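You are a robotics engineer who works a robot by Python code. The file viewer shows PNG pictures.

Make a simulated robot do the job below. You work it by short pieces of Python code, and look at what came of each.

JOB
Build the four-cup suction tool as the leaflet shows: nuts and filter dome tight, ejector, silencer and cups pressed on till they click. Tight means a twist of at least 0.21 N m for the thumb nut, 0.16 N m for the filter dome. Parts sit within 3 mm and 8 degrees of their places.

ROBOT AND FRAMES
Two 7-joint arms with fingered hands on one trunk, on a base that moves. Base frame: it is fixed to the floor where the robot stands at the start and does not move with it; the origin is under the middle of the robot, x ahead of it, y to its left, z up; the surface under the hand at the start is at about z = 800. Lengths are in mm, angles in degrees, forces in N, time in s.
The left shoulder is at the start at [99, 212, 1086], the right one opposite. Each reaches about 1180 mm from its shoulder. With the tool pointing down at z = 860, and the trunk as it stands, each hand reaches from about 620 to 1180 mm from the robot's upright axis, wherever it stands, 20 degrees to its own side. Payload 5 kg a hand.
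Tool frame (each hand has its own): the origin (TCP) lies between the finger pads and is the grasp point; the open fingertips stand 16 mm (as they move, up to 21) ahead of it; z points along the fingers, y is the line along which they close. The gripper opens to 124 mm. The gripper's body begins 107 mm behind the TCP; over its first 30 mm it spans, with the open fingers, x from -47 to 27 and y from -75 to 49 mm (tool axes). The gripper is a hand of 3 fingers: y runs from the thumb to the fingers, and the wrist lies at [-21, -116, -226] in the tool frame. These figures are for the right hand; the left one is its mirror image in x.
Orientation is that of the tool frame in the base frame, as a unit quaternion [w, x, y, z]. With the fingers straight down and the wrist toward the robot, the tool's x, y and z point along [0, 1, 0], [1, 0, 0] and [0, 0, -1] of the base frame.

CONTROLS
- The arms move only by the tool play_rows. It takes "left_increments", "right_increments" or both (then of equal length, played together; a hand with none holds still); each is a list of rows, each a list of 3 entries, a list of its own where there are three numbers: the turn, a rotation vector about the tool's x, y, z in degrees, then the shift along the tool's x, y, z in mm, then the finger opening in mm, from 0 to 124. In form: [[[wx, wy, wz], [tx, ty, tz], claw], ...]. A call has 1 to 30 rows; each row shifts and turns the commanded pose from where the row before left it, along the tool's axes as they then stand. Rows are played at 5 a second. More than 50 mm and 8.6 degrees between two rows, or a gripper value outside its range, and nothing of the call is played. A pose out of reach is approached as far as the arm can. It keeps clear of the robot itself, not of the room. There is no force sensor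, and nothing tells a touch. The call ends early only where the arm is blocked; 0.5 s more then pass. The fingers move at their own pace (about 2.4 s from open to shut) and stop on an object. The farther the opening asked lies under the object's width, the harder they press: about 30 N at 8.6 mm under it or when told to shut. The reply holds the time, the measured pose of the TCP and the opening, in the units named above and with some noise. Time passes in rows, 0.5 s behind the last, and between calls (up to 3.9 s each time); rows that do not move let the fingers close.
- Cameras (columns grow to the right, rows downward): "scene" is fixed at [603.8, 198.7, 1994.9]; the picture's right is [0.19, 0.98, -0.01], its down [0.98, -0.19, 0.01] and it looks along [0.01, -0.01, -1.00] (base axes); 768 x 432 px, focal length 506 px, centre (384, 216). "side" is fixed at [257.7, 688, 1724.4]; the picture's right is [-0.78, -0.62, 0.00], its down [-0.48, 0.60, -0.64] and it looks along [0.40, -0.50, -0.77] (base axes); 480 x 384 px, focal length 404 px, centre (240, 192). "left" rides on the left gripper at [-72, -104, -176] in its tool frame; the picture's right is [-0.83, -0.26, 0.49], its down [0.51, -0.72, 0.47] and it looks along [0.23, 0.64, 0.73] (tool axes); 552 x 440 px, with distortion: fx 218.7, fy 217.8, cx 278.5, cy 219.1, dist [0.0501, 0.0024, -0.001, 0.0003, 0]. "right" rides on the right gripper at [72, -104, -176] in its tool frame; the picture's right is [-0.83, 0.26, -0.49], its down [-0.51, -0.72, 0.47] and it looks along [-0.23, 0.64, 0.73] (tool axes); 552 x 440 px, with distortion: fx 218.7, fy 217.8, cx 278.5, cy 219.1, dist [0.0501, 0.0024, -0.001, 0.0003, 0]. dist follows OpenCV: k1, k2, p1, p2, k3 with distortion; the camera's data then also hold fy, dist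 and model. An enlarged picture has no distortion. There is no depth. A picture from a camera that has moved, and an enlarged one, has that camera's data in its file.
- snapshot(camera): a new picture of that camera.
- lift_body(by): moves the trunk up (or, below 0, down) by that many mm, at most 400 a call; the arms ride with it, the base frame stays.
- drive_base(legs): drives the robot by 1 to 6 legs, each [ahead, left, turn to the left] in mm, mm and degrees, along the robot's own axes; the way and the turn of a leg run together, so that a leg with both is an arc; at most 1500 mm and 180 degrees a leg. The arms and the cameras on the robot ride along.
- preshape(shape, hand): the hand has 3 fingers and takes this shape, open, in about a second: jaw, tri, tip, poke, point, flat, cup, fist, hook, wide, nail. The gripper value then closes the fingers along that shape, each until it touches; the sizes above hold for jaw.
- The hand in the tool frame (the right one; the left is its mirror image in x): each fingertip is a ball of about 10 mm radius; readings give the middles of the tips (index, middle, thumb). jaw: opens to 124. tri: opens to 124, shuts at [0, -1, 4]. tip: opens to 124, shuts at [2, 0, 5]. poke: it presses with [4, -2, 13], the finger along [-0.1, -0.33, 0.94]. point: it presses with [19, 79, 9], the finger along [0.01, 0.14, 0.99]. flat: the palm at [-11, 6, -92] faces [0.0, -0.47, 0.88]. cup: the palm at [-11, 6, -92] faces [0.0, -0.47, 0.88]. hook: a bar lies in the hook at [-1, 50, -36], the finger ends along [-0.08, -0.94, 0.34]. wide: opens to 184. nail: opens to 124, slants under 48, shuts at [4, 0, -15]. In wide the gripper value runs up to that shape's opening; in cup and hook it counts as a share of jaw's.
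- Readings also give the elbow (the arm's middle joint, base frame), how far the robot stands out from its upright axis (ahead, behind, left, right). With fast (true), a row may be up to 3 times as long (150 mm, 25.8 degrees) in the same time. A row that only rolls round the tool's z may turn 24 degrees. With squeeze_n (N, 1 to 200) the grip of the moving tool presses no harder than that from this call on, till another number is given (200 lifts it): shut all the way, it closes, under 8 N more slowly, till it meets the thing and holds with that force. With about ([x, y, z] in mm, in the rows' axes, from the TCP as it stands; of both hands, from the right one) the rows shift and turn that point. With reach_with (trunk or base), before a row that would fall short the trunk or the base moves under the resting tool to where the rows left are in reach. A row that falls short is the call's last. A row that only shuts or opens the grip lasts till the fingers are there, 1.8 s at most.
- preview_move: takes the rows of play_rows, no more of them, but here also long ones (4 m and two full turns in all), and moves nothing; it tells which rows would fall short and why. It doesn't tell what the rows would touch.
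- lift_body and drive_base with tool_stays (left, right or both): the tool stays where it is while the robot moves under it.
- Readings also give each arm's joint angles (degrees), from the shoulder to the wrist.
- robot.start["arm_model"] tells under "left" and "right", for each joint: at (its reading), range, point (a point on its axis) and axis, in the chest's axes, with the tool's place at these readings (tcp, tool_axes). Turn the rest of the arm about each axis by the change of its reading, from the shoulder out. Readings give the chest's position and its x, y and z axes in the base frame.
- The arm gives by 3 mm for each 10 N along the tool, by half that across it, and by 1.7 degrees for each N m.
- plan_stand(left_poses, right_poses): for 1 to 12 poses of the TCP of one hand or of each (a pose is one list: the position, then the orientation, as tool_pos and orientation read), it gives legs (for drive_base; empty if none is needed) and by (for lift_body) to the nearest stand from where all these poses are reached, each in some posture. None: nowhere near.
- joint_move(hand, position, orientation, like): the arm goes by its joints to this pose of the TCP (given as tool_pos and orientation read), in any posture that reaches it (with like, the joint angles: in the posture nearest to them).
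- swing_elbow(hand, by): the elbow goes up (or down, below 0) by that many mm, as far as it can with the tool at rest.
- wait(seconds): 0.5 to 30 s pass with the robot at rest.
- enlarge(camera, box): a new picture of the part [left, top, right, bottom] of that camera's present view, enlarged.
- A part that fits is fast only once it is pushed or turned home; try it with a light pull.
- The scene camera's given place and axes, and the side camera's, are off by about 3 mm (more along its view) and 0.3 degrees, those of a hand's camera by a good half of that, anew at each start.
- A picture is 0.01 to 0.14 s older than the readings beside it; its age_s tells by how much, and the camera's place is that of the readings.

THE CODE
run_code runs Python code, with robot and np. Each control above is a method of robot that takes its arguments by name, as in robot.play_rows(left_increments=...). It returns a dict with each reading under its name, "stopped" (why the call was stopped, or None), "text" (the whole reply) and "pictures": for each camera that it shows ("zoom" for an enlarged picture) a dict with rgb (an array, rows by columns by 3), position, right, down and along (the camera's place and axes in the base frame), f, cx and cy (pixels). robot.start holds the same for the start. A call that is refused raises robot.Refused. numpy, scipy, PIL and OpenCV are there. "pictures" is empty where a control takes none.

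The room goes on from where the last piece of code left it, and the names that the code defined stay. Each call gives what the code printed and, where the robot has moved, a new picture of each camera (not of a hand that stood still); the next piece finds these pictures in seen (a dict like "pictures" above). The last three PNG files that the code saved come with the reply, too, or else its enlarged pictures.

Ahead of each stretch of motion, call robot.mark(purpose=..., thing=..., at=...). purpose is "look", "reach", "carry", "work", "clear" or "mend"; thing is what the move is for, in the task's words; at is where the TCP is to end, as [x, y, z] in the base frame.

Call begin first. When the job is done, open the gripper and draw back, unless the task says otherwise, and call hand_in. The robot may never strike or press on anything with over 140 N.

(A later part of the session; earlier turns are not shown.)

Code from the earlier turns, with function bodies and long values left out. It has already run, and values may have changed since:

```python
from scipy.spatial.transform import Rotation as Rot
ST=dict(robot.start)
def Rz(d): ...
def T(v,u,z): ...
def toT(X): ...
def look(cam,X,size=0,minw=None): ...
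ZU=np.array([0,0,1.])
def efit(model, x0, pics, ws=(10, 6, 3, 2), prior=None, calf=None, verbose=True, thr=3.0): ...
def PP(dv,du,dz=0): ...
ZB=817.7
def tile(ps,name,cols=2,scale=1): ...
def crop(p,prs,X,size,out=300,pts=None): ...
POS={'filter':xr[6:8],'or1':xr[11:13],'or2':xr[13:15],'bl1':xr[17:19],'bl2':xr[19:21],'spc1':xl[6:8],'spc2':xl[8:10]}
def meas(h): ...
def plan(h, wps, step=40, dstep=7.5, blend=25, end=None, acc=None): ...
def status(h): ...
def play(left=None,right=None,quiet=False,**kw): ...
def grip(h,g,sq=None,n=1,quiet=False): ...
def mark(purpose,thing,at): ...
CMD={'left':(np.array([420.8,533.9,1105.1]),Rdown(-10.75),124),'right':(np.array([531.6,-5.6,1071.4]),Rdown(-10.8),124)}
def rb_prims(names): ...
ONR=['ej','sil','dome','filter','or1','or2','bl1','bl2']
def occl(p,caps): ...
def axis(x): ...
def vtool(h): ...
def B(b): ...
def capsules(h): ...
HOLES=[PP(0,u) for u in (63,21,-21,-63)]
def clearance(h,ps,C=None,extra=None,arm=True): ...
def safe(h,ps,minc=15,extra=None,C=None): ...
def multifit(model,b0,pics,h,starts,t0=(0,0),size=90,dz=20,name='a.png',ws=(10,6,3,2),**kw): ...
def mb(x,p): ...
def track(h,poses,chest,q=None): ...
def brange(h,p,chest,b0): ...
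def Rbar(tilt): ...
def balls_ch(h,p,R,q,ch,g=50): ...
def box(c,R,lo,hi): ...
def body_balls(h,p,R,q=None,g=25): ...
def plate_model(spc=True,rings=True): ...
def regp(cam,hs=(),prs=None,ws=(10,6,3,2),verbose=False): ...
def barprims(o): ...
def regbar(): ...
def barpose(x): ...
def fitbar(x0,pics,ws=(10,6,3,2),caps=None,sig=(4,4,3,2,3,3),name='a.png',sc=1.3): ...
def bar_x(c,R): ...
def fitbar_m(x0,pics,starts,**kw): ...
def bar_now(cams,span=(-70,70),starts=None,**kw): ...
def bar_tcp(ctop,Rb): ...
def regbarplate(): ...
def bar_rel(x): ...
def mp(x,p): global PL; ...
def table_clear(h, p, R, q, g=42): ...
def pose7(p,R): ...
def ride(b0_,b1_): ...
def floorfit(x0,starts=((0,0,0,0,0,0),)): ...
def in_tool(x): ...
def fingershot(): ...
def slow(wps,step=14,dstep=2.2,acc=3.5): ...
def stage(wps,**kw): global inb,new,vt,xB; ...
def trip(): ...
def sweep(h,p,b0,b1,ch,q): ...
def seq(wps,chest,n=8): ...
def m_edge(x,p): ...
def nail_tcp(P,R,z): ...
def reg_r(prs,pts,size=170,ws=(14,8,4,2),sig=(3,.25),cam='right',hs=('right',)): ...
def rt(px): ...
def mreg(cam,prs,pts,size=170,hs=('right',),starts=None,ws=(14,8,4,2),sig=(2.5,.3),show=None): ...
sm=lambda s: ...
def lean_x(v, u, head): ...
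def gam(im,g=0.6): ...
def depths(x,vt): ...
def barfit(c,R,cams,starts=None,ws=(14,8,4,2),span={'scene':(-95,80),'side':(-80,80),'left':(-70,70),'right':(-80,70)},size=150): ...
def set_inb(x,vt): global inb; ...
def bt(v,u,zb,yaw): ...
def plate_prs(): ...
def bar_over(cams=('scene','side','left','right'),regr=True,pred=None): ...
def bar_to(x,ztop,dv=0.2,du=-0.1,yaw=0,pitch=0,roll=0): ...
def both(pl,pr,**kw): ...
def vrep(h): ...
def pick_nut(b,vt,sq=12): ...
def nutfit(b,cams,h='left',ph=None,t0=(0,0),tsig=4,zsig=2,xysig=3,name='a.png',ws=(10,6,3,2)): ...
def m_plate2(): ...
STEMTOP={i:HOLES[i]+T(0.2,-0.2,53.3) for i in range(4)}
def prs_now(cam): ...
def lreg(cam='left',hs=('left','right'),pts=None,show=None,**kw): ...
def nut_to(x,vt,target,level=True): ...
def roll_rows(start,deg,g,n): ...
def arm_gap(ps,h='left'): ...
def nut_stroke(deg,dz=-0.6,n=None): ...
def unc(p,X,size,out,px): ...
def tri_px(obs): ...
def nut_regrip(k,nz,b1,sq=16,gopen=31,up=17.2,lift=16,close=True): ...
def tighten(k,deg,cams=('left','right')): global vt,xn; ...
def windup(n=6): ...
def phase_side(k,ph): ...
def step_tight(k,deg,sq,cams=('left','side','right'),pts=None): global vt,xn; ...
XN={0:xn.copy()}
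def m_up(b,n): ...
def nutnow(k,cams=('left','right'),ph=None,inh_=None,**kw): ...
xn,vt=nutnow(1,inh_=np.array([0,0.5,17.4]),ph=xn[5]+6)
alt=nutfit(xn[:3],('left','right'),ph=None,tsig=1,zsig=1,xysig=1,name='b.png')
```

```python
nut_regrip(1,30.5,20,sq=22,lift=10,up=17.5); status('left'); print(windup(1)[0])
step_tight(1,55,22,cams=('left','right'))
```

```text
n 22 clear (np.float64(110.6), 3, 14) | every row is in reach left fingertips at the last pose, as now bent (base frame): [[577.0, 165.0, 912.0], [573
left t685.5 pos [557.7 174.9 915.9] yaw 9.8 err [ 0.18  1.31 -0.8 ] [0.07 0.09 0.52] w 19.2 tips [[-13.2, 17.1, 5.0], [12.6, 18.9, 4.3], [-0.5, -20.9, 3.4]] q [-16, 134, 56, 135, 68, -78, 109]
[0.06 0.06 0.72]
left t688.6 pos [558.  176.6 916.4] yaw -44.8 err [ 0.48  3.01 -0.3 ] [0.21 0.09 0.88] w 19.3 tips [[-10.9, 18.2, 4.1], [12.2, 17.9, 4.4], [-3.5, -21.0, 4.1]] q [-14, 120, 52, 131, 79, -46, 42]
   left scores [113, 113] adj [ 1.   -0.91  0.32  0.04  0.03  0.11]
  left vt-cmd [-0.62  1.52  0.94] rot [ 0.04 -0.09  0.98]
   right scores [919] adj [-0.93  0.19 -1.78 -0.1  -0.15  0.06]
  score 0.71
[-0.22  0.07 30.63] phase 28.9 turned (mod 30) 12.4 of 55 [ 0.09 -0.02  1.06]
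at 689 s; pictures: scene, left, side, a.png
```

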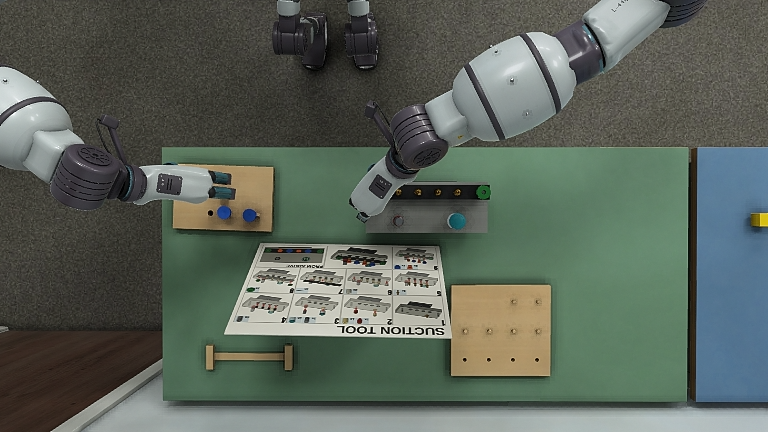

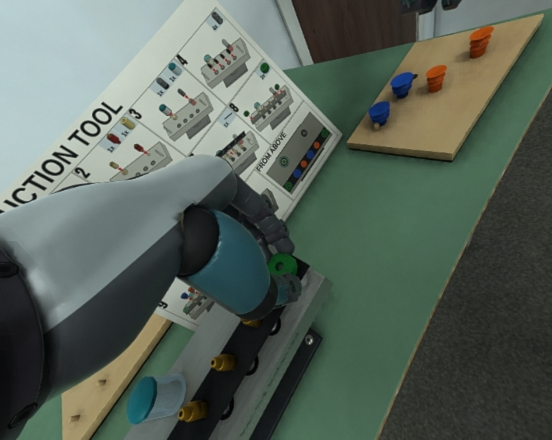

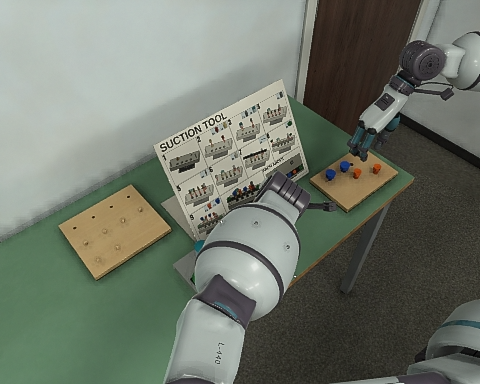

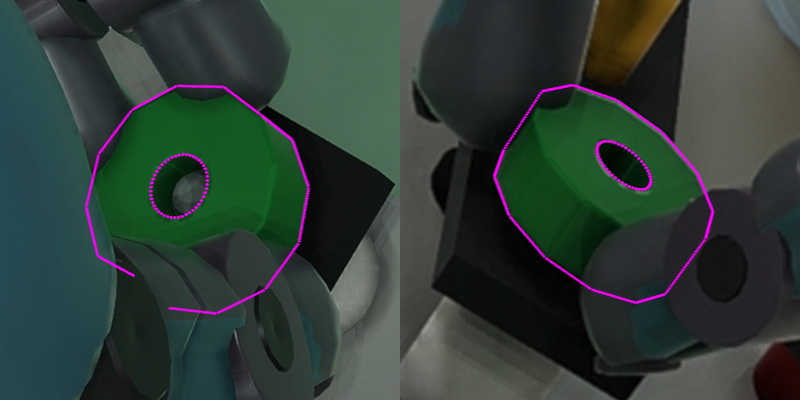

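```python
step_tight(1,25,22,cams=('left','right'))
```

```text
left t690.6 pos [557.8 176.4 916.6] yaw -69.6 err [ 0.28  2.81 -0.1 ] [-0.09 -0.13  1.09] w 17.6 tips [[-13.4, 17.5, 5.0], [11.7, 18.6, 4.7], [-1.7, -21.9, 3.8]] q [-18, 119, 55, 125, 104, -41, -2]
   left scores [135, 135] adj [ 0.73 -1.14  1.25  0.06 -0.   -0.01]
  left vt-cmd [-1.12  1.21  1.58] rot [-0.22 -0.27  1.27]
   right scores [618] adj [-2.24 -1.05  0.14 -0.05 -0.02  0.03]
  score 0.60
[-0.1   0.05 30.53] phase 5.8 turned (mod 30) 23.1 of 25 [-0.07 -0.26  1.25]
at 691 s; pictures: scene, left, side, a.png
```

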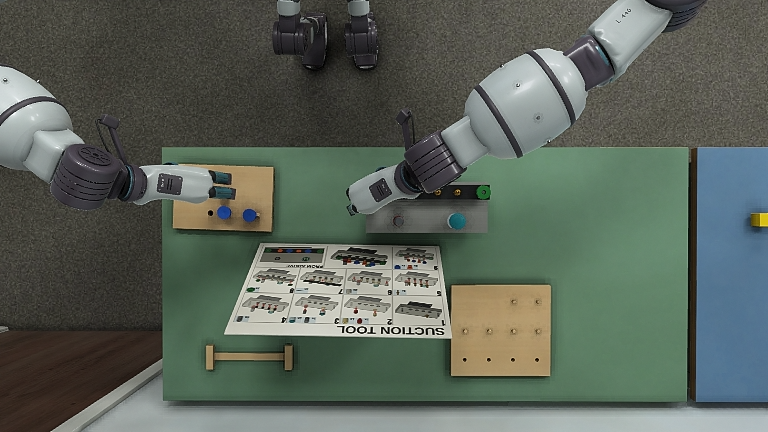

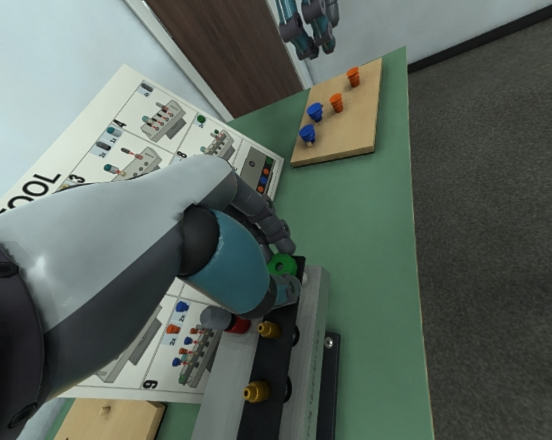

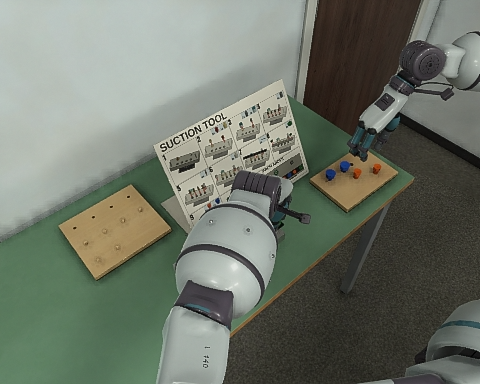

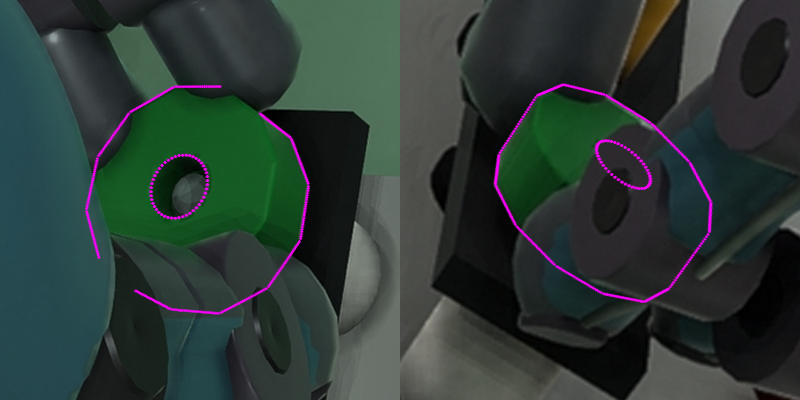

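```python
step_tight(1,24,22,cams=('left','right'))
```

```text
left t692.2 pos [557.4 175.3 918. ] yaw -93.8 err [-0.12  1.71  1.3 ] [-0.   -0.11  0.92] w 17.8 tips [[-13.0, 16.0, 4.5], [12.6, 16.9, 4.8], [-1.7, -21.9, 3.8]] q [-26, 121, 63, 118, 124, -50, -38]
   left scores [175, 175] adj [ 1.1  -1.07  1.14  0.07  0.03  0.08]
  left vt-cmd [-2.21  1.28  1.59] rot [-0.17 -0.36  1.11]
   right scores [426] adj [-0.88 -0.83  0.47  0.08 -0.06  0.08]
  score 0.54
[-0.11 -0.02 30.35] phase 24.4 turned (mod 30) 11.4 of 24 [-0.05 -0.38  1.19]
at 692 s; pictures: scene, left, side, a.png
```

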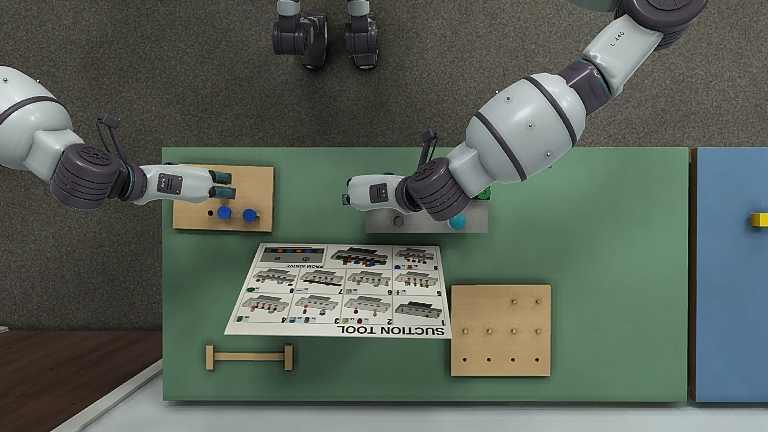

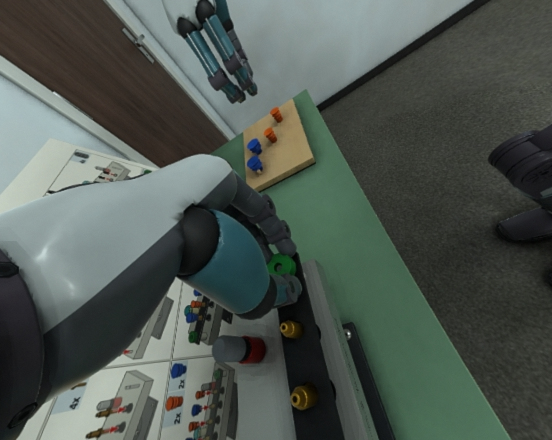

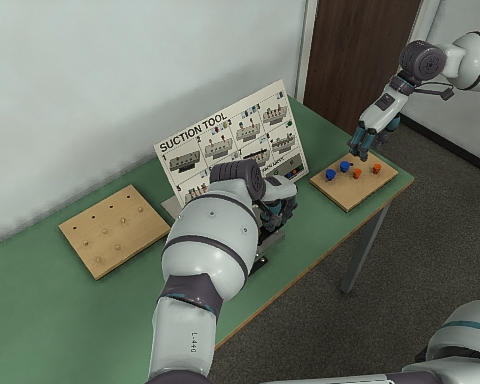

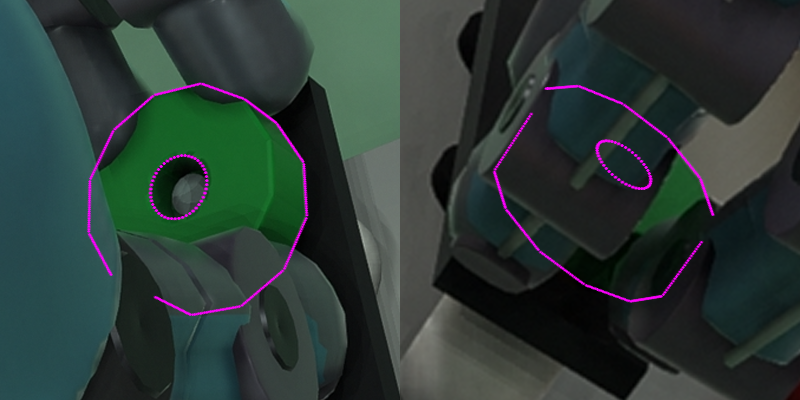

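```python
step_tight(1,20,22,cams=('left','right'))
```

```text
left t693.9 pos [559.9 176.9 916.5] yaw -113.8 err [ 2.38  3.31 -0.2 ] [-0.27 -0.17  0.93] w 19.4 tips [[-12.8, 18.7, 5.8], [13.4, 16.9, 4.3], [0.4, -20.0, 2.9]] q [-31, 124, 68, 111, 133, -62, -61]
   left scores [207, 206] adj [ 1.03 -2.2   0.86  0.01 -0.1   0.02]
  left vt-cmd [1.31 1.9  1.83] rot [-0.44 -0.32  1.24]
   right scores [394] adj [-0.72 -0.82 -0.22  0.02 -0.06 -0.05]
  score 0.71
[-0.11 -0.12 30.38] phase 23.1 turned (mod 30) 1.3 of 20 [-0.27 -0.33  1.18]
at 694 s; pictures: scene, left, side, a.png
```

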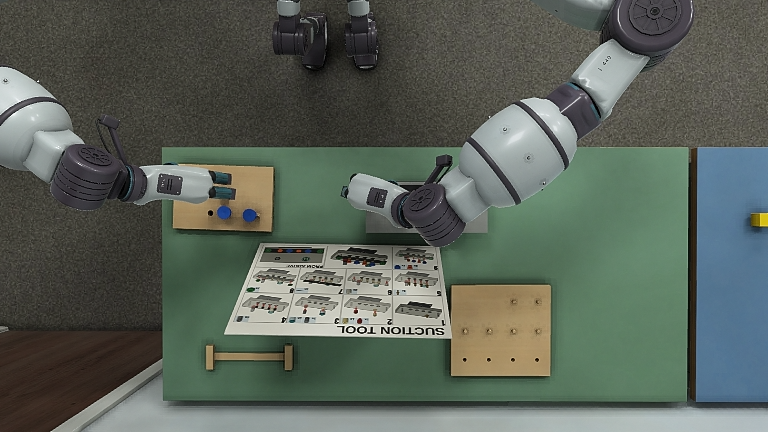

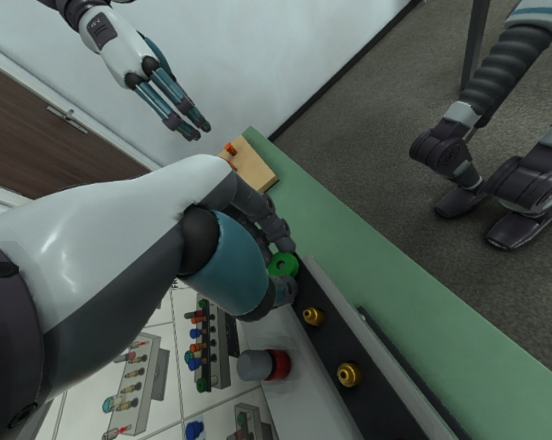

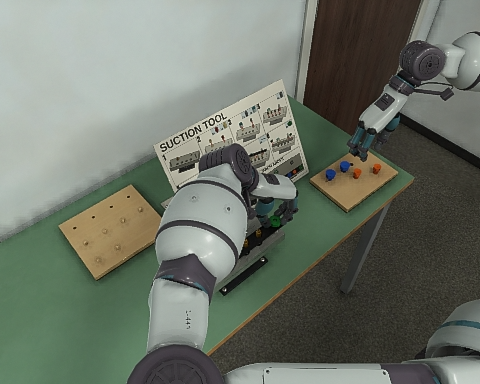

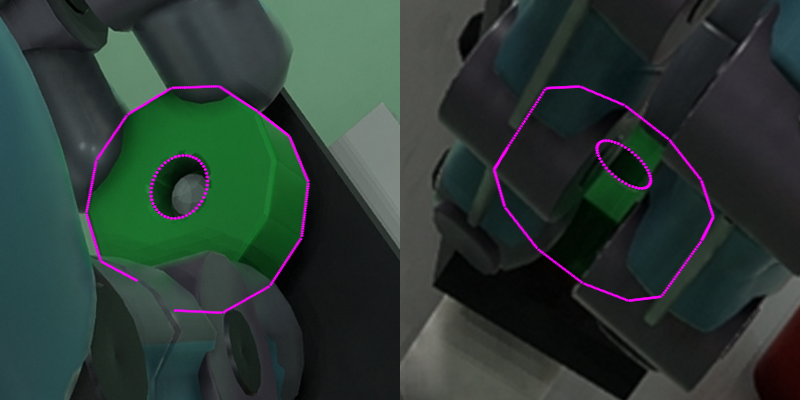

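```python
XN[1]=xn.copy()
g=mreg('right',rb_prims(ONR),[T(480,-120,830),T(540,-20,830),T(470,10,818)],size=170,ws=(20,12,6,3,2))
ims=[]
for nm in ('or1','or2','bl1','bl2'):
    b=np.r_[POS[nm],ZB]
    ims+=[gam(crop(look(c,b+[0,0,14],45),None,b+[0,0,14],50,380,pts=[b,b+[0,0,27.1]]),.75) for c in ('side','right','left','scene')]
tile(ims,'a.png',cols=4)
print(rb_prims(['or1','bl1'])[4:])
```

```text
right scores [221, 221, 221, 221, 221, 221, 221] adj [-0.78 -0.58  0.11  0.06 -0.07  0.  ]
[('c', array([ 456.98, -222.93,  844.8 ]), array([0., 0., 1.]), 11.44, 'all'), ('c', array([ 536.49, -168.88,  844.8 ]), array([0., 0., 1.]), 14.92, 'all')]
at 694 s; pictures: a.png
```

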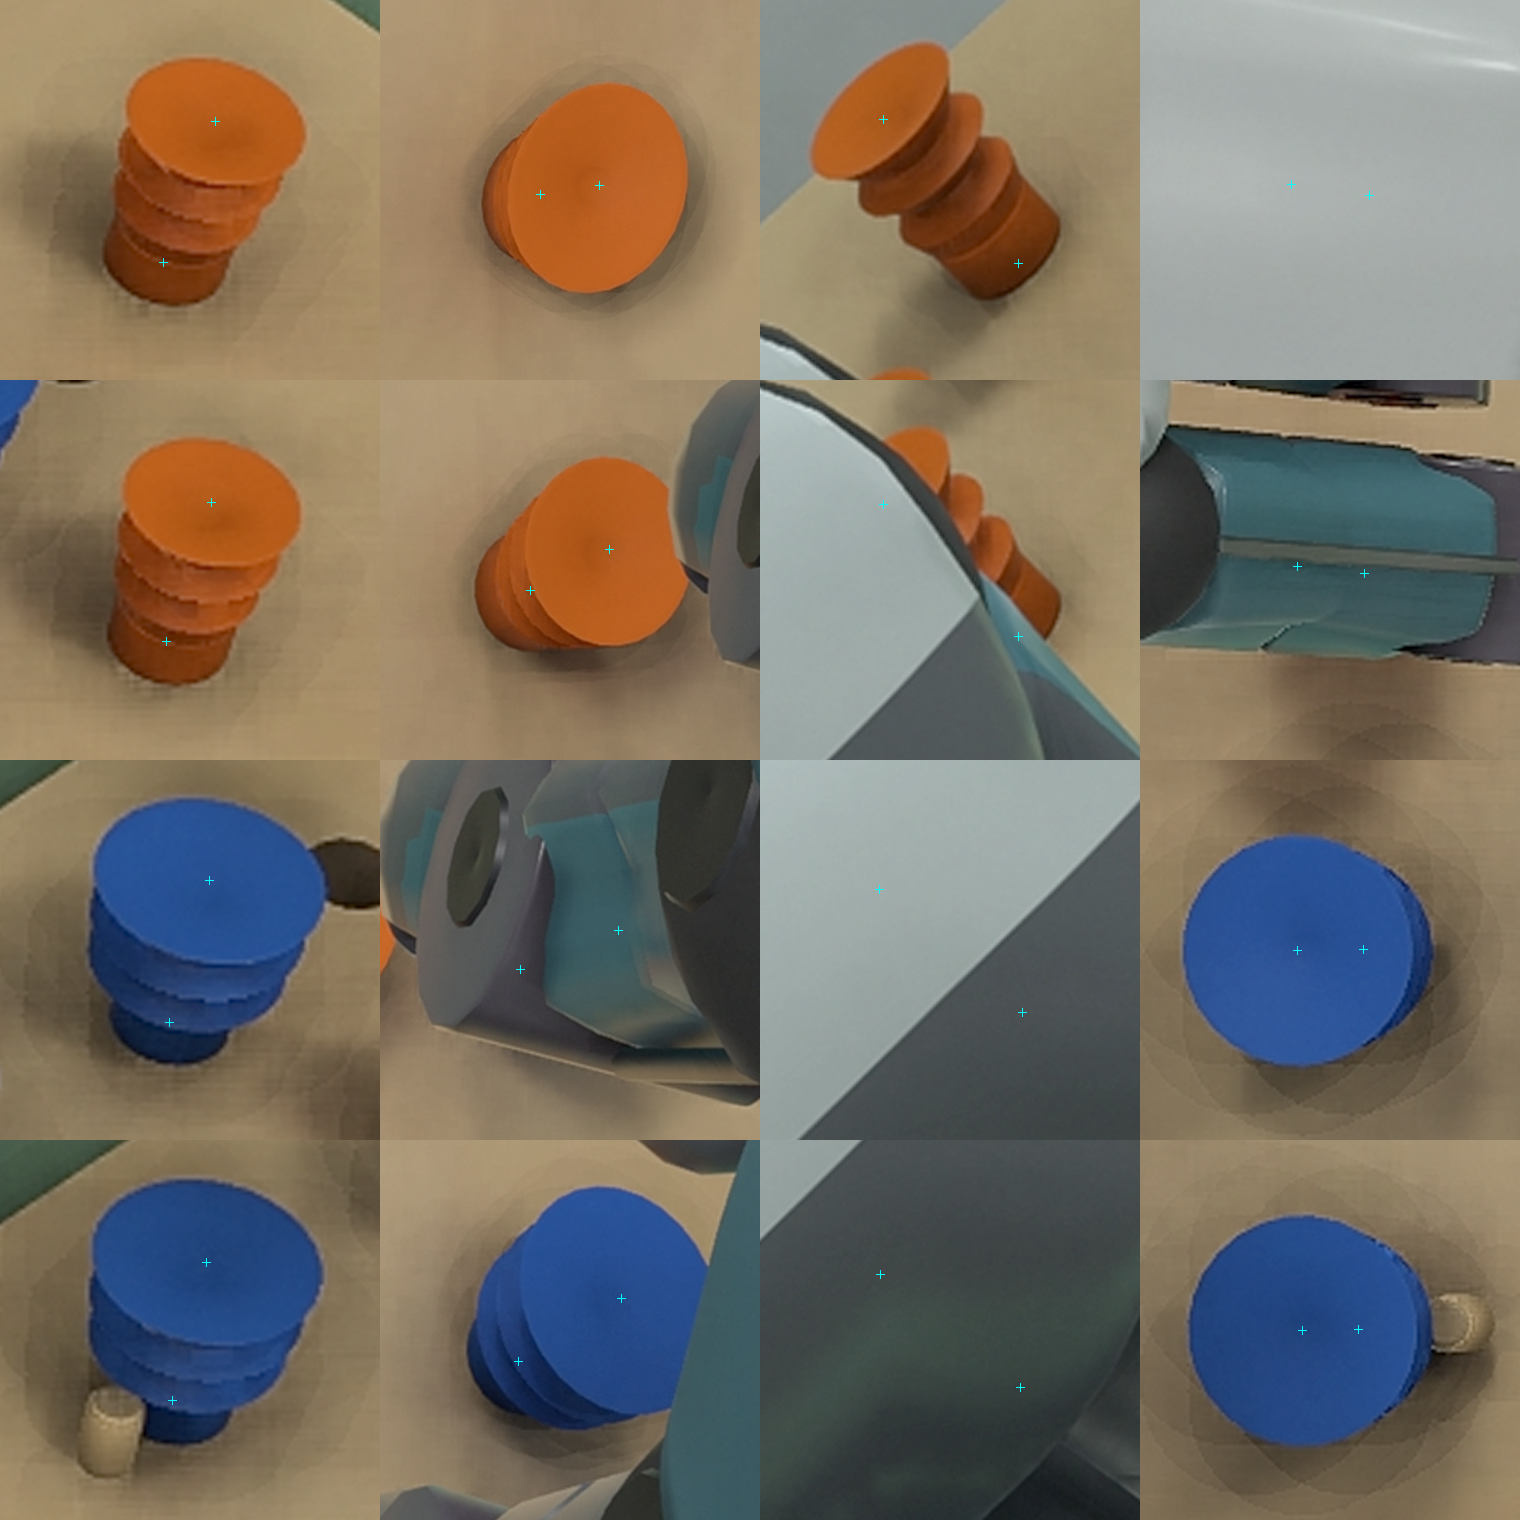

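```python
g=mreg('left',rb_prims(ONR)+prs_now('left'),[T(480,-100,830),PP(25,-100,10),PP(25,20,10)],size=170,hs=('left','right'),ws=(14,8,4,2),starts=[np.array([1,-2,.9])])
def m_cup(b,n,s,neck=True):
    prs=[('c',b+n*27.1,n,s[0],'all'),('c',b+n*s[1],n,s[2],'front'),('c',b+n*s[3],n,s[4],'front')]
    if neck: prs+=[('c',b,n,s[5],'front')]
    return prs
CS={}; ims=[]
for nm,s0,cams in (('or1',[11.44,19.5,10,12.5,9.2,7.7],('side','left','right')),('bl2',[14.92,19.5,13.3,12.5,12.3,7.7],('side','right'))):
    b=np.r_[POS[nm],ZB]; pics=[look(c,b+[0,0,14],45) for c in cams]
    for p in pics: p['mask']=occl(p,capsules('right')+capsules('left'))
    x=efit(lambda x,p:m_cup(b,ZU,x),np.array(s0),pics[:2] if nm=='or1' else pics,ws=(6,4,2),prior=(np.array(s0),np.array([.1,1.5,1,1.5,1,1])),thr=1.5); CS[nm[:2]]=x; print(nm,x)
    ims+=[crop(p,m_cup(b,ZU,x),b+[0,0,14],46,380) for p in pics]
tile(ims,'a.png',cols=5)
ch=(np.array(ST['chest position']),np.array(ST['chest axes']).T)
for nm,p in [(n,np.r_[POS[n],842]) for n in ONR]+[(i,HOLES[i]+[0,0,68]) for i in range(4)]:
    print(nm,brange('right',p,ch,80),[(b,int(track('right',[(p,B(bb)) for bb in np.linspace(80,b,9)],ch)[-1][0][5])) for b in (0,30,60,150,180)])
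```

```text
left scores [269] adj [ 0.75 -2.59  1.1  -0.1  -0.03 -0.  ]
  fit: side n119 med0.14 left n120 med0.14
or1 [11.43 19.09 10.33 12.12  9.41  7.77]
  fit: side n118 med0.15 right n103 med0.25
bl2 [14.92 19.12 13.87 11.93 12.78  7.84]
or1 [-90, 240] [(0, -71), (30, -53), (60, -50), (150, -94), (180, -107)]
or2 [-90, 240] [(0, -74), (30, -54), (60, -47), (150, -92), (180, -106)]
bl1 [-110, 230] [(0, -71), (30, -52), (60, -47), (150, -94), (180, -108)]
bl2 [-90, 240] [(0, -73), (30, -53), (60, -45), (150, -92), (180, -106)]
0 [-60, 200] [(0, -71), (30, -56), (60, -45), (150, -88), (180, -108)]
1 [-90, 240] [(0, -72), (30, -57), (60, -45), (150, -87), (180, -106)]
2 [-100, 250] [(0, -73), (30, -58), (60, -45), (150, -87), (180, -105)]
3 [-100, 250] [(0, -74), (30, -58), (60, -45), (150, -87), (180, -105)]
at 694 s; pictures: a.png
```

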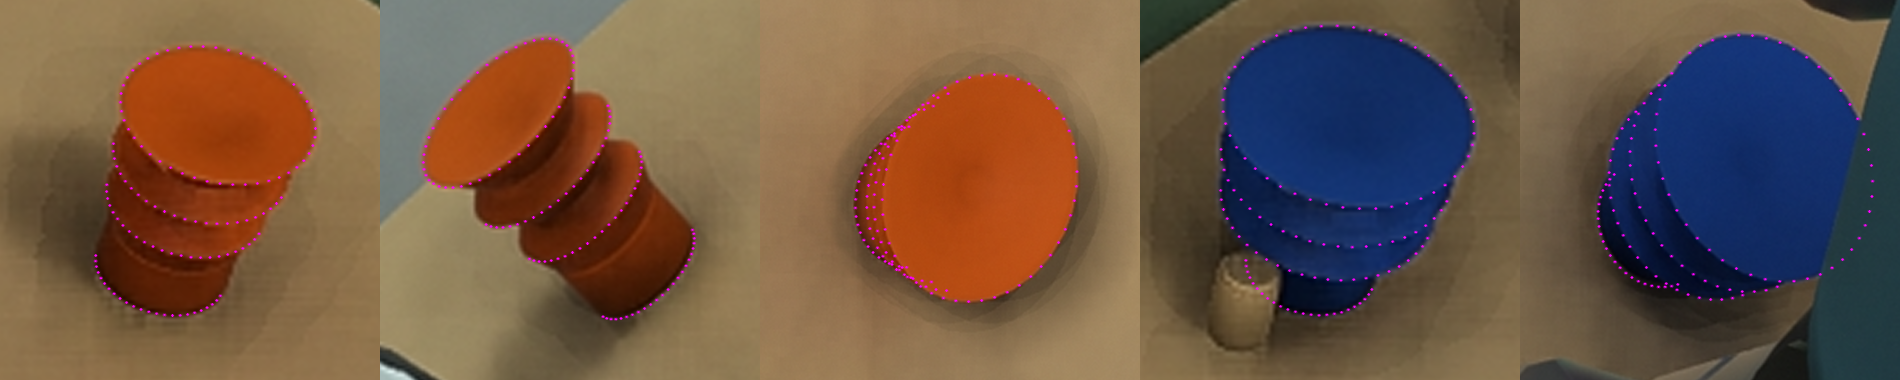

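```python
vtr=vtool('right'); print(vtr[0]-CMD['right'][0],np.degrees(Rot.from_matrix(vtr[1]@CMD['right'][1].T).as_rotvec()))
CMD['right']=(vtr[0].copy(),vtr[1].copy(),CMD['right'][2])
CMD['left']=(CMD['left'][0],Rz(0.5)@CMD['left'][1],CMD['left'][2])
mark('clear','thumb nut',T(520,660,950)); grip('left',29,n=1,quiet=True)
c0=CMD['left'][0]
pl=plan('left',[(c0+[0,0,20],None,29,8),(c0+[0,0,52],None,29),(T(512,520,972),B(-75),29),(T(520,660,950),B(-65),29)],step=34,blend=18,end=5)
safe('left',pl)
OFFC=np.array([-0.4,1.0,25.2]); Rs=B(0); goal=np.r_[POS['bl2'],ZB]-Rs@OFFC
pr=plan('right',[(np.r_[goal[:2],895]+T(-8,-6,0),B(8),42),(goal+[0,0,24],Rs,42,12)],step=14,dstep=6,blend=15,end=4)
safe('right',pr); print(len(pl),len(pr),[np.round(toT(p[0])).astype(int).tolist() for p in pl[:8]])
pr=[CMD['right']]*3+pr
mark('reach','blue cup',goal); both(pl,pr)
def cup_hover(nm):
    g=mreg('right',rb_prims(ONR),[meas('right')[0]-[0,0,35],T(500,-90,825),T(560,0,818)],size=160,ws=(20,12,6,3,2),starts=[np.zeros(3),np.array([-2,-1,1.]),np.array([1,1,1.])]); vt=vrep('right')
    b=np.r_[POS[nm],ZB]; x=cupfit(b,nm[:2],('right','side'),zsig=.01,tsig=.01); print('  cup',toT(x[:3]-b),'in tool',vt[1].T@(x[:3]-vt[0])); return x,vt
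def cupfit(b,kind,cams,starts=((0,0,0),),t0=(0,0),name='a.png',**kw):
    pics=[look(c,b+[0,0,14],50) for c in cams]
    return multifit(lambda b_,n:m_cup(b_,n,CS[kind]),b,pics,'right',starts,t0=t0,size=60,dz=10,name=name,**kw)
xc,vt=cup_hover('bl2')
```

```text
[0.51 1.54 0.64] [0.1  0.34 0.  ]
  n 16 clear (np.float64(142.3), 0, 1) | every row is in reach left fingertips at the last pose, as now bent (base frame): [[629.0, 527.0, 945.0], [654
  n 15 clear (np.float64(41.9), 14, 3) | every row is in reach right fingertips at the last pose, as now bent (base frame): [[585.0, -106.0, 863.0], [5
16 15 [[516, 274, 924], [516, 274, 932], [516, 274, 942], [515, 281, 967], [515, 314, 969], [515, 347, 970], [514, 381, 970], [514, 414, 971]]
left t699.7 pos [636.2 553.4 951.4] yaw -76.1 err [2.7  1.42 1.4 ] [ 0.14 -0.21 -0.41] w 29.8 tips [[-12.0, 24.1, 4.5], [13.2, 23.1, 5.4], [-0.1, -25.4, 2.9]] q [-19, 94, 64, 95, 124, -78, -58]
right t699.7 pos [ 553.8 -112.   867.8] yaw -11.0 err [1.25 0.61 0.9 ] [ 0.37 -0.44 -0.33] w 42.9 tips [[12.4, 31.0, 4.7], [-12.2, 30.0, 5.8], [0.3, -32.0, 3.4]] q [139, 52, -104, 129, 56, -75, 84]
   right scores [199, 199, 198] adj [-0.8  -0.54  0.75  0.04  0.07 -0.05]
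  right vt-cmd [ 0.9  -0.98  0.5 ] rot [ 0.36 -0.41 -0.18]
  scores [161]
  cup [0.   0.09 0.  ] in tool [ 0.3  -0.19 49.7 ]
at 700 s; pictures: scene, right, left, side, a.png
```

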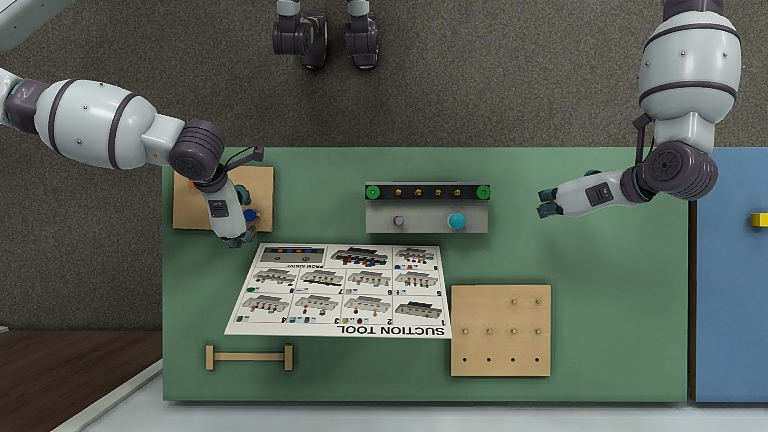

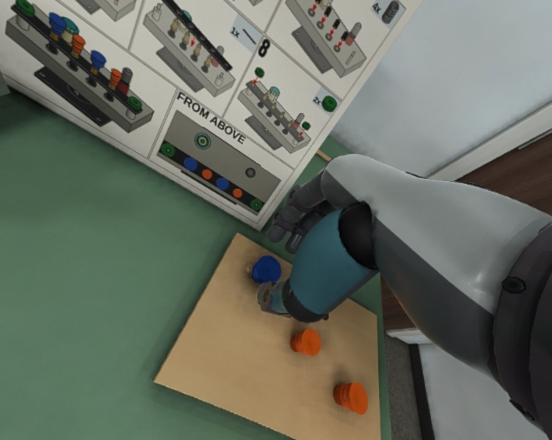

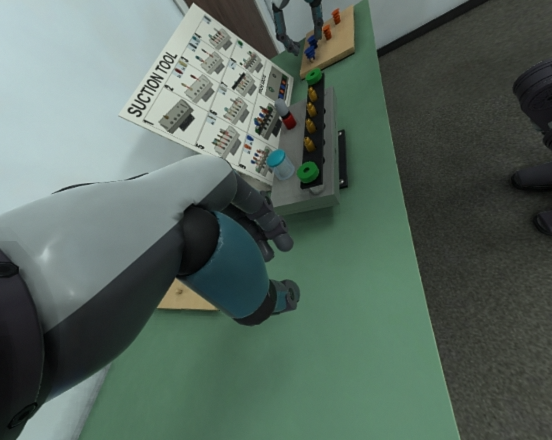

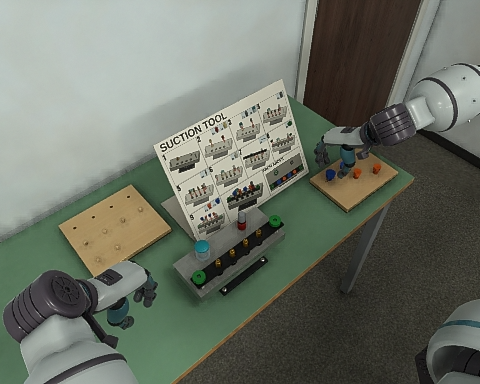

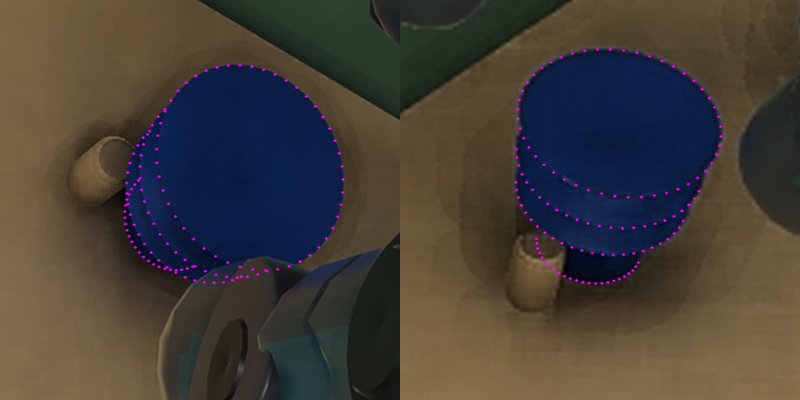

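```python
def pick_cup(nm,xc,vt,sq=12):
    c0,R0_,g0=CMD['right']; b=xc[:3]; Q=Rot.from_rotvec(np.cross(-vt[1][:,2],ZU)).as_matrix(); R1=Q@R0_
    d=b-(vt[0]+Q@vt[1]@OFFC); print('move',toT(d))
    ps=[(c0+np.r_[d[:2]*a,d[2]*s],R1,g0) for a,s in ((.7,.12),(1,.35),(1,.6),(1,.8),(1,.93),(1,1))]
    print(clearance('right',ps)); play(right=ps+[(ps[-1][0],R1,0.)],squeeze_n=sq)
    ONR.remove(nm)
    g=mreg('right',rb_prims(ONR),[meas('right')[0]-[0,0,20],T(490,-90,825),T(500,20,818)],size=160,ws=(20,12,6,3,2),starts=[np.zeros(3),np.array([-2,-1,1.]),np.array([1,1,1.])]); vt=vrep('right')
    x=cupfit(b,nm[:2],('right','side','left'),starts=((0,0,0),(1.5,0,0),(-1.5,0,0),(0,1.5,0),(0,-1.5,0)),zsig=1,tsig=5); print('  cup',toT(x[:3]-b),x[3:5],'in tool',vt[1].T@(x[:3]-vt[0]),vt[1].T@axis(x)); return x,vt
lreg('left',pts=[PP(25,-90,10),PP(25,70,10)],show='b.png')
xc,vt=pick_cup('bl2',xc,vt)
```

```text
left scores [537, 537, 537, 537, 537, 537, 537] adj [-0.08 -1.32  1.44  0.06  0.09  0.01]
move [ -0.89   1.08 -24.5 ]
(np.float64(30.3), 5, 3)
right t702.5 pos [ 553.4 -111.5  843.7] yaw -10.9 err [ 1.52 -0.11  1.3 ] [ 0.3  -0.16 -0.17] w 22.9 tips [[12.1, 18.2, 4.7], [-11.7, 18.8, 4.3], [0.1, -25.9, 3.8]] q [137, 51, -105, 129, 54, -74, 85]
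   right scores [103, 103, 103] adj [-0.09  2.31  1.33 -0.07  0.06 -0.12]
  right vt-cmd [ 0.93 -2.66 -0.5 ] rot [ 0.22 -0.13 -0.22]
  scores [159, 154, 154, 152, 147]
  cup [-1.71 -1.3   0.11] [-3.65 -2.83] in tool [ 0.05 -0.64 24.1 ] [ 0.05 -0.06 -1.  ]
at 702 s; pictures: scene, right, side, b.png, a.png
```

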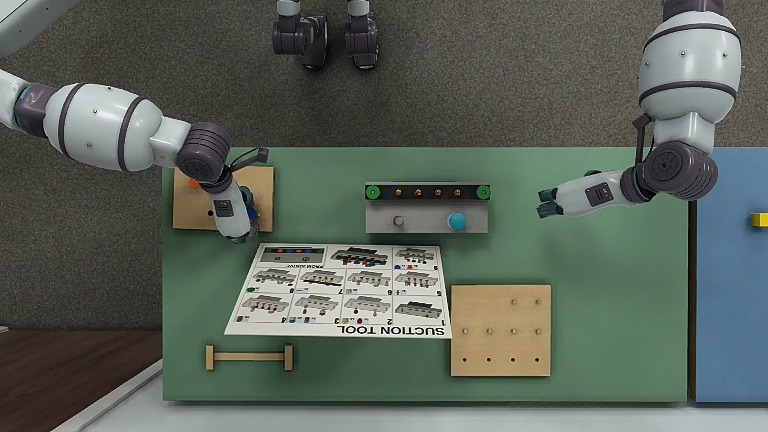

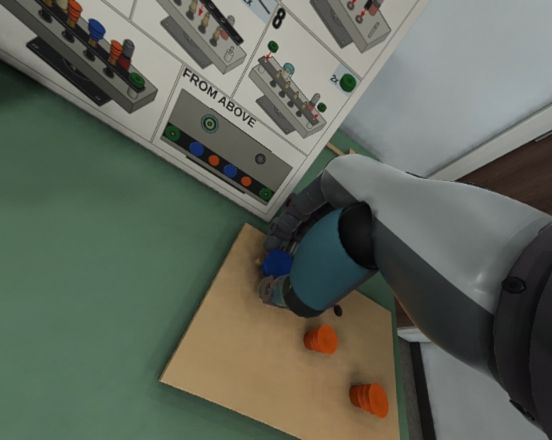

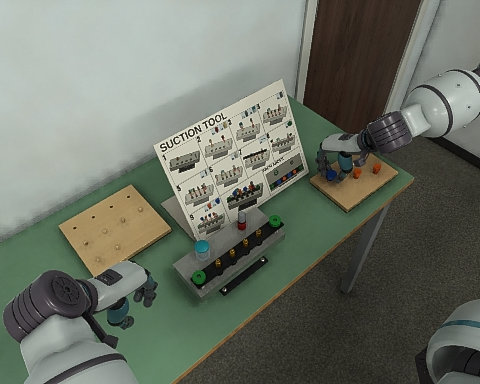

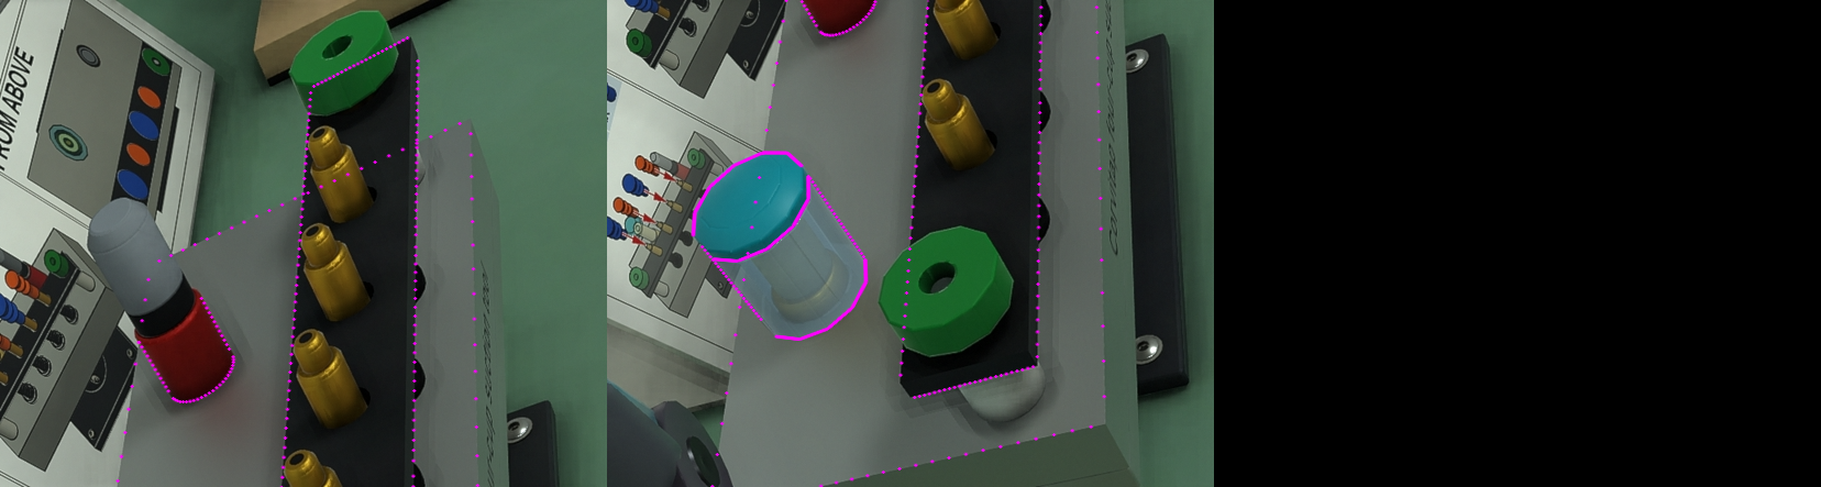

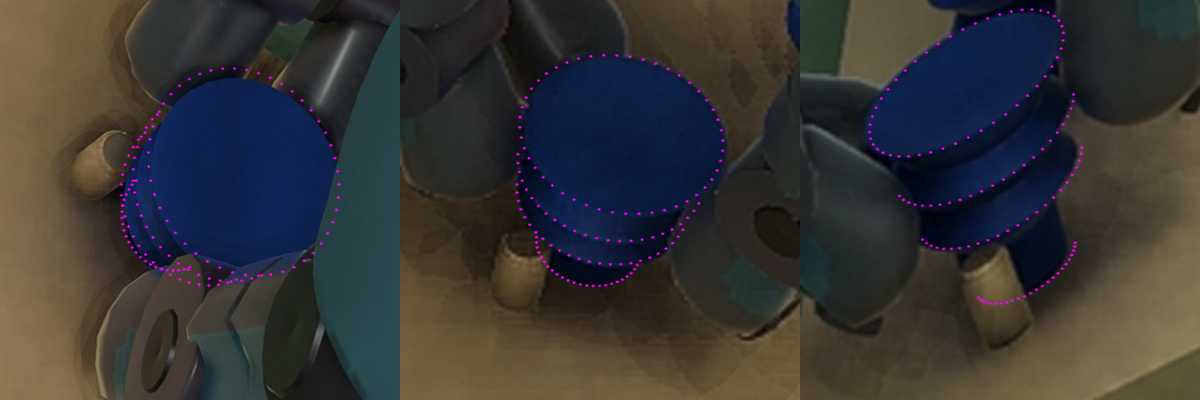

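```python
grip('right',0,n=3)
def rreg_board(): return mreg('right',rb_prims(ONR),[T(490,-110,825),T(470,10,818),T(580,30,818)],size=150,ws=(14,8,4,2),starts=[np.zeros(3),np.array([-1,-.5,.8]),np.array([1,1,1.])])
g=rreg_board(); vt=vrep('right'); b=np.r_[POS['bl2'],ZB]
xc=cupfit(xc[:3],'bl',('right','side','left'),starts=((0,0,0),(1.5,0,0),(-1.5,0,0),(0,1.5,0),(0,-1.5,0)),zsig=1,tsig=5); print('  cup',toT(xc[:3]-b),xc[3:5],'in tool',vt[1].T@(xc[:3]-vt[0]),vt[1].T@axis(xc))
```

```text
right t703.4 pos [ 553.3 -111.5  843.5] yaw -10.9 err [ 1.42 -0.11  1.1 ] [ 0.3  -0.16 -0.17] w 21.0 tips [[12.9, 17.0, 5.8], [-12.6, 18.3, 3.8], [0.0, -23.0, 2.8]] q [137, 51, -105, 129, 54, -74, 85]
   right scores [100, 100, 99] adj [-0.21  2.54  1.21 -0.07  0.02 -0.21]
  right vt-cmd [ 0.6  -2.59 -0.84] rot [ 0.2  -0.07 -0.13]
  scores [158, 152, 120, 119, 119]
  cup [-1.48 -0.74  0.4 ] [-1.84 -2.21] in tool [ 0.46 -0.06 23.46] [ 0.02 -0.05 -1.  ]
at 703 s; pictures: scene, side, a.png
```

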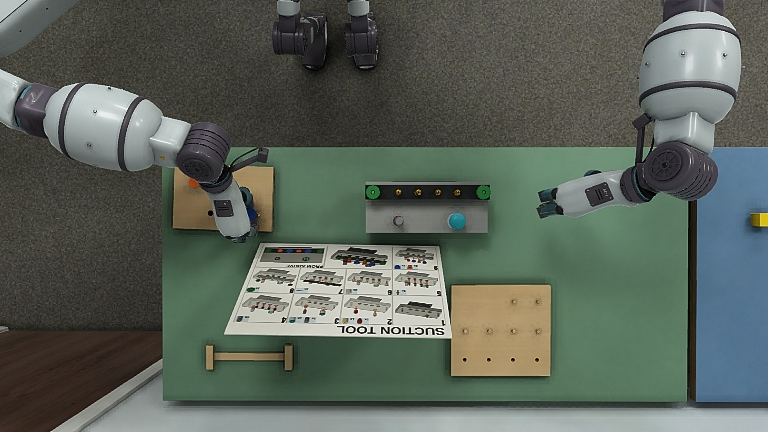

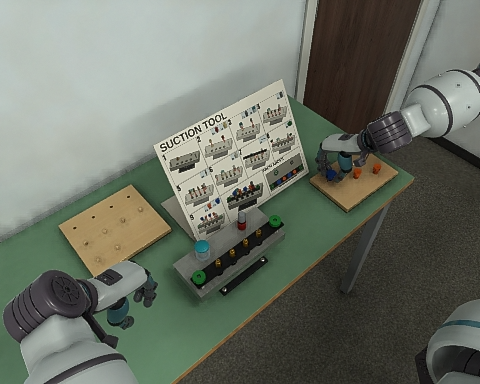

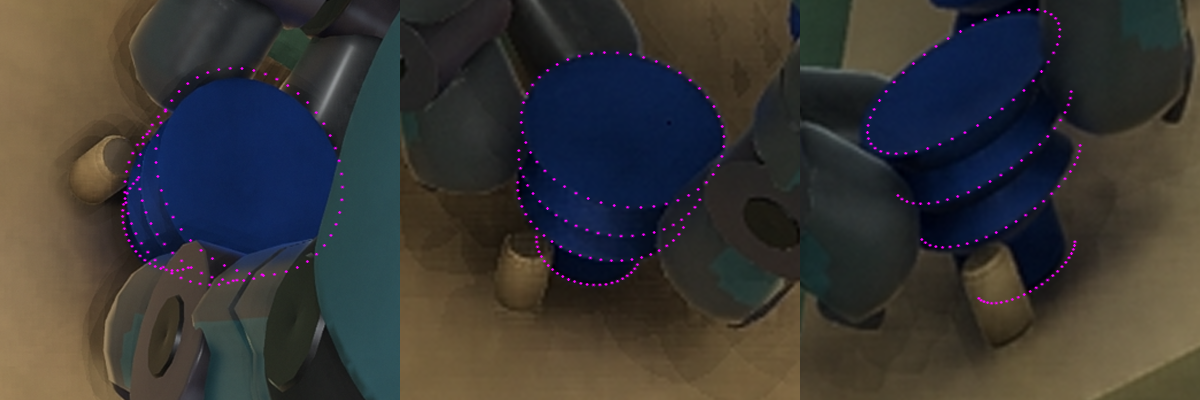

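```python
def carry_cup(i,kind,inh,up=8,b0=0):
    c=CMD['right'][0].copy(); ct=toT(c); R_=B(0); tp=STEMTOP[i]+[0,0,up]-R_@inh; tt=toT(tp); R0_=CMD['right'][1]
    top=972
    ps=plan('right',[(c+[0,0,14],None,None,8),(T(ct[0]+(tt[0]-ct[0])*.2,ct[1]+12,912),None,None),(T(tt[0],170,top),R_,None),(T(tt[0],tt[1]-10,top),R_,None),(tp,R_,None,7)],step=36,blend=30,end=4)
    print([np.round(toT(p[0])).astype(int).tolist() for p in ps]); safe('right',ps); print('arm gap',arm_gap(ps,'right'))
    mark('carry',{'bl':'blue cup','or':'orange cup'}[kind],tp-[0,0,up+9]); play(right=ps)
def cupnow(i,kind,inh_,cams=('left','side','right'),t0=(0,0),starts=((0,0,0),(1.5,0,0),(-1.5,0,0),(0,1.5,0),(0,-1.5,0),(0,0,2),(0,0,-2)),show=None,**kw):
    lreg('left',pts=[PP(25,-90,10),PP(25,70,10)],starts=[np.array([0,-1.3,1.4]),np.zeros(3)])
    lreg('right',pts=[PP(25,HU[i]-70,10),PP(25,HU[i]+70,10),PP(0,HU[i],20)],starts=[np.zeros(3),np.array([-1.5,-1,1.]),np.array([1.5,1,1.]),np.array([0,-1,-1.5])],show=show); vt=vrep('right')
    x=cupfit(vt[0]+vt[1]@inh_,kind,cams,starts=starts,t0=t0,**{**dict(zsig=2,tsig=4),**kw})
    print('  cup-stem',toT(x[:3]-STEMTOP[i])[:2],'z %.2f'%(x[2]-870),'tilt',x[3:5],'in tool',vt[1].T@(x[:3]-vt[0]),vt[1].T@axis(x)); return x,vt
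HU=[63,21,-21,-63]
inh=np.array([-0.3,-0.3,25.]); carry_cup(0,'bl',inh)
xc,vt=cupnow(0,'bl',inh,show='b.png')
```

```text
[[563, -7, 850], [563, -6, 858], [559, -2, 880], [552, 12, 910], [545, 42, 926], [537, 75, 937], [530, 107, 949], [523, 139, 961], [517, 172, 970], [515, 207, 972], [515, 242, 972], [515, 277, 972], [515, 312, 972], [515, 347, 972], [515, 382, 972], [515, 417, 972], [515, 441, 972], [515, 448, 968], [515, 452, 962], [515, 456, 956]]
  n 20 clear (np.float64(49.8), 0, 3) | every row is in reach right fingertips at the last pose, as now bent (base frame): [[611.0, 360.0, 953.0], [60
arm gap 116.01310802582577
right t707.9 pos [592.4 353.1 956.6] yaw -10.6 err [1.38 0.78 0.13] [ 0.07 -0.09  0.15] w 18.9 tips [[12.9, 17.0, 5.8], [-13.2, 17.7, 3.5], [0.8, -22.8, 4.0]] q [141, -6, -92, 95, 68, -92, 101]
   left scores [442, 442] adj [-0.03 -1.47  1.72  0.05  0.09  0.03]
   right scores [644, 644, 644, 644] adj [ 0.31 -0.27 -0.69  0.04  0.06 -0.04]
  right vt-cmd [ 0.39 -0.37  0.82] rot [ 0.12 -0.06  0.14]
  scores [146, 146, 146, 146, 146, 146, 145]
  cup-stem [ 0.87 -1.74] z 61.31 tilt [-2.51 -2.51] in tool [-1.73  0.16 25.98] [ 0.04 -0.05 -1.  ]
at 708 s; pictures: scene, right, side, b.png, a.png
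```

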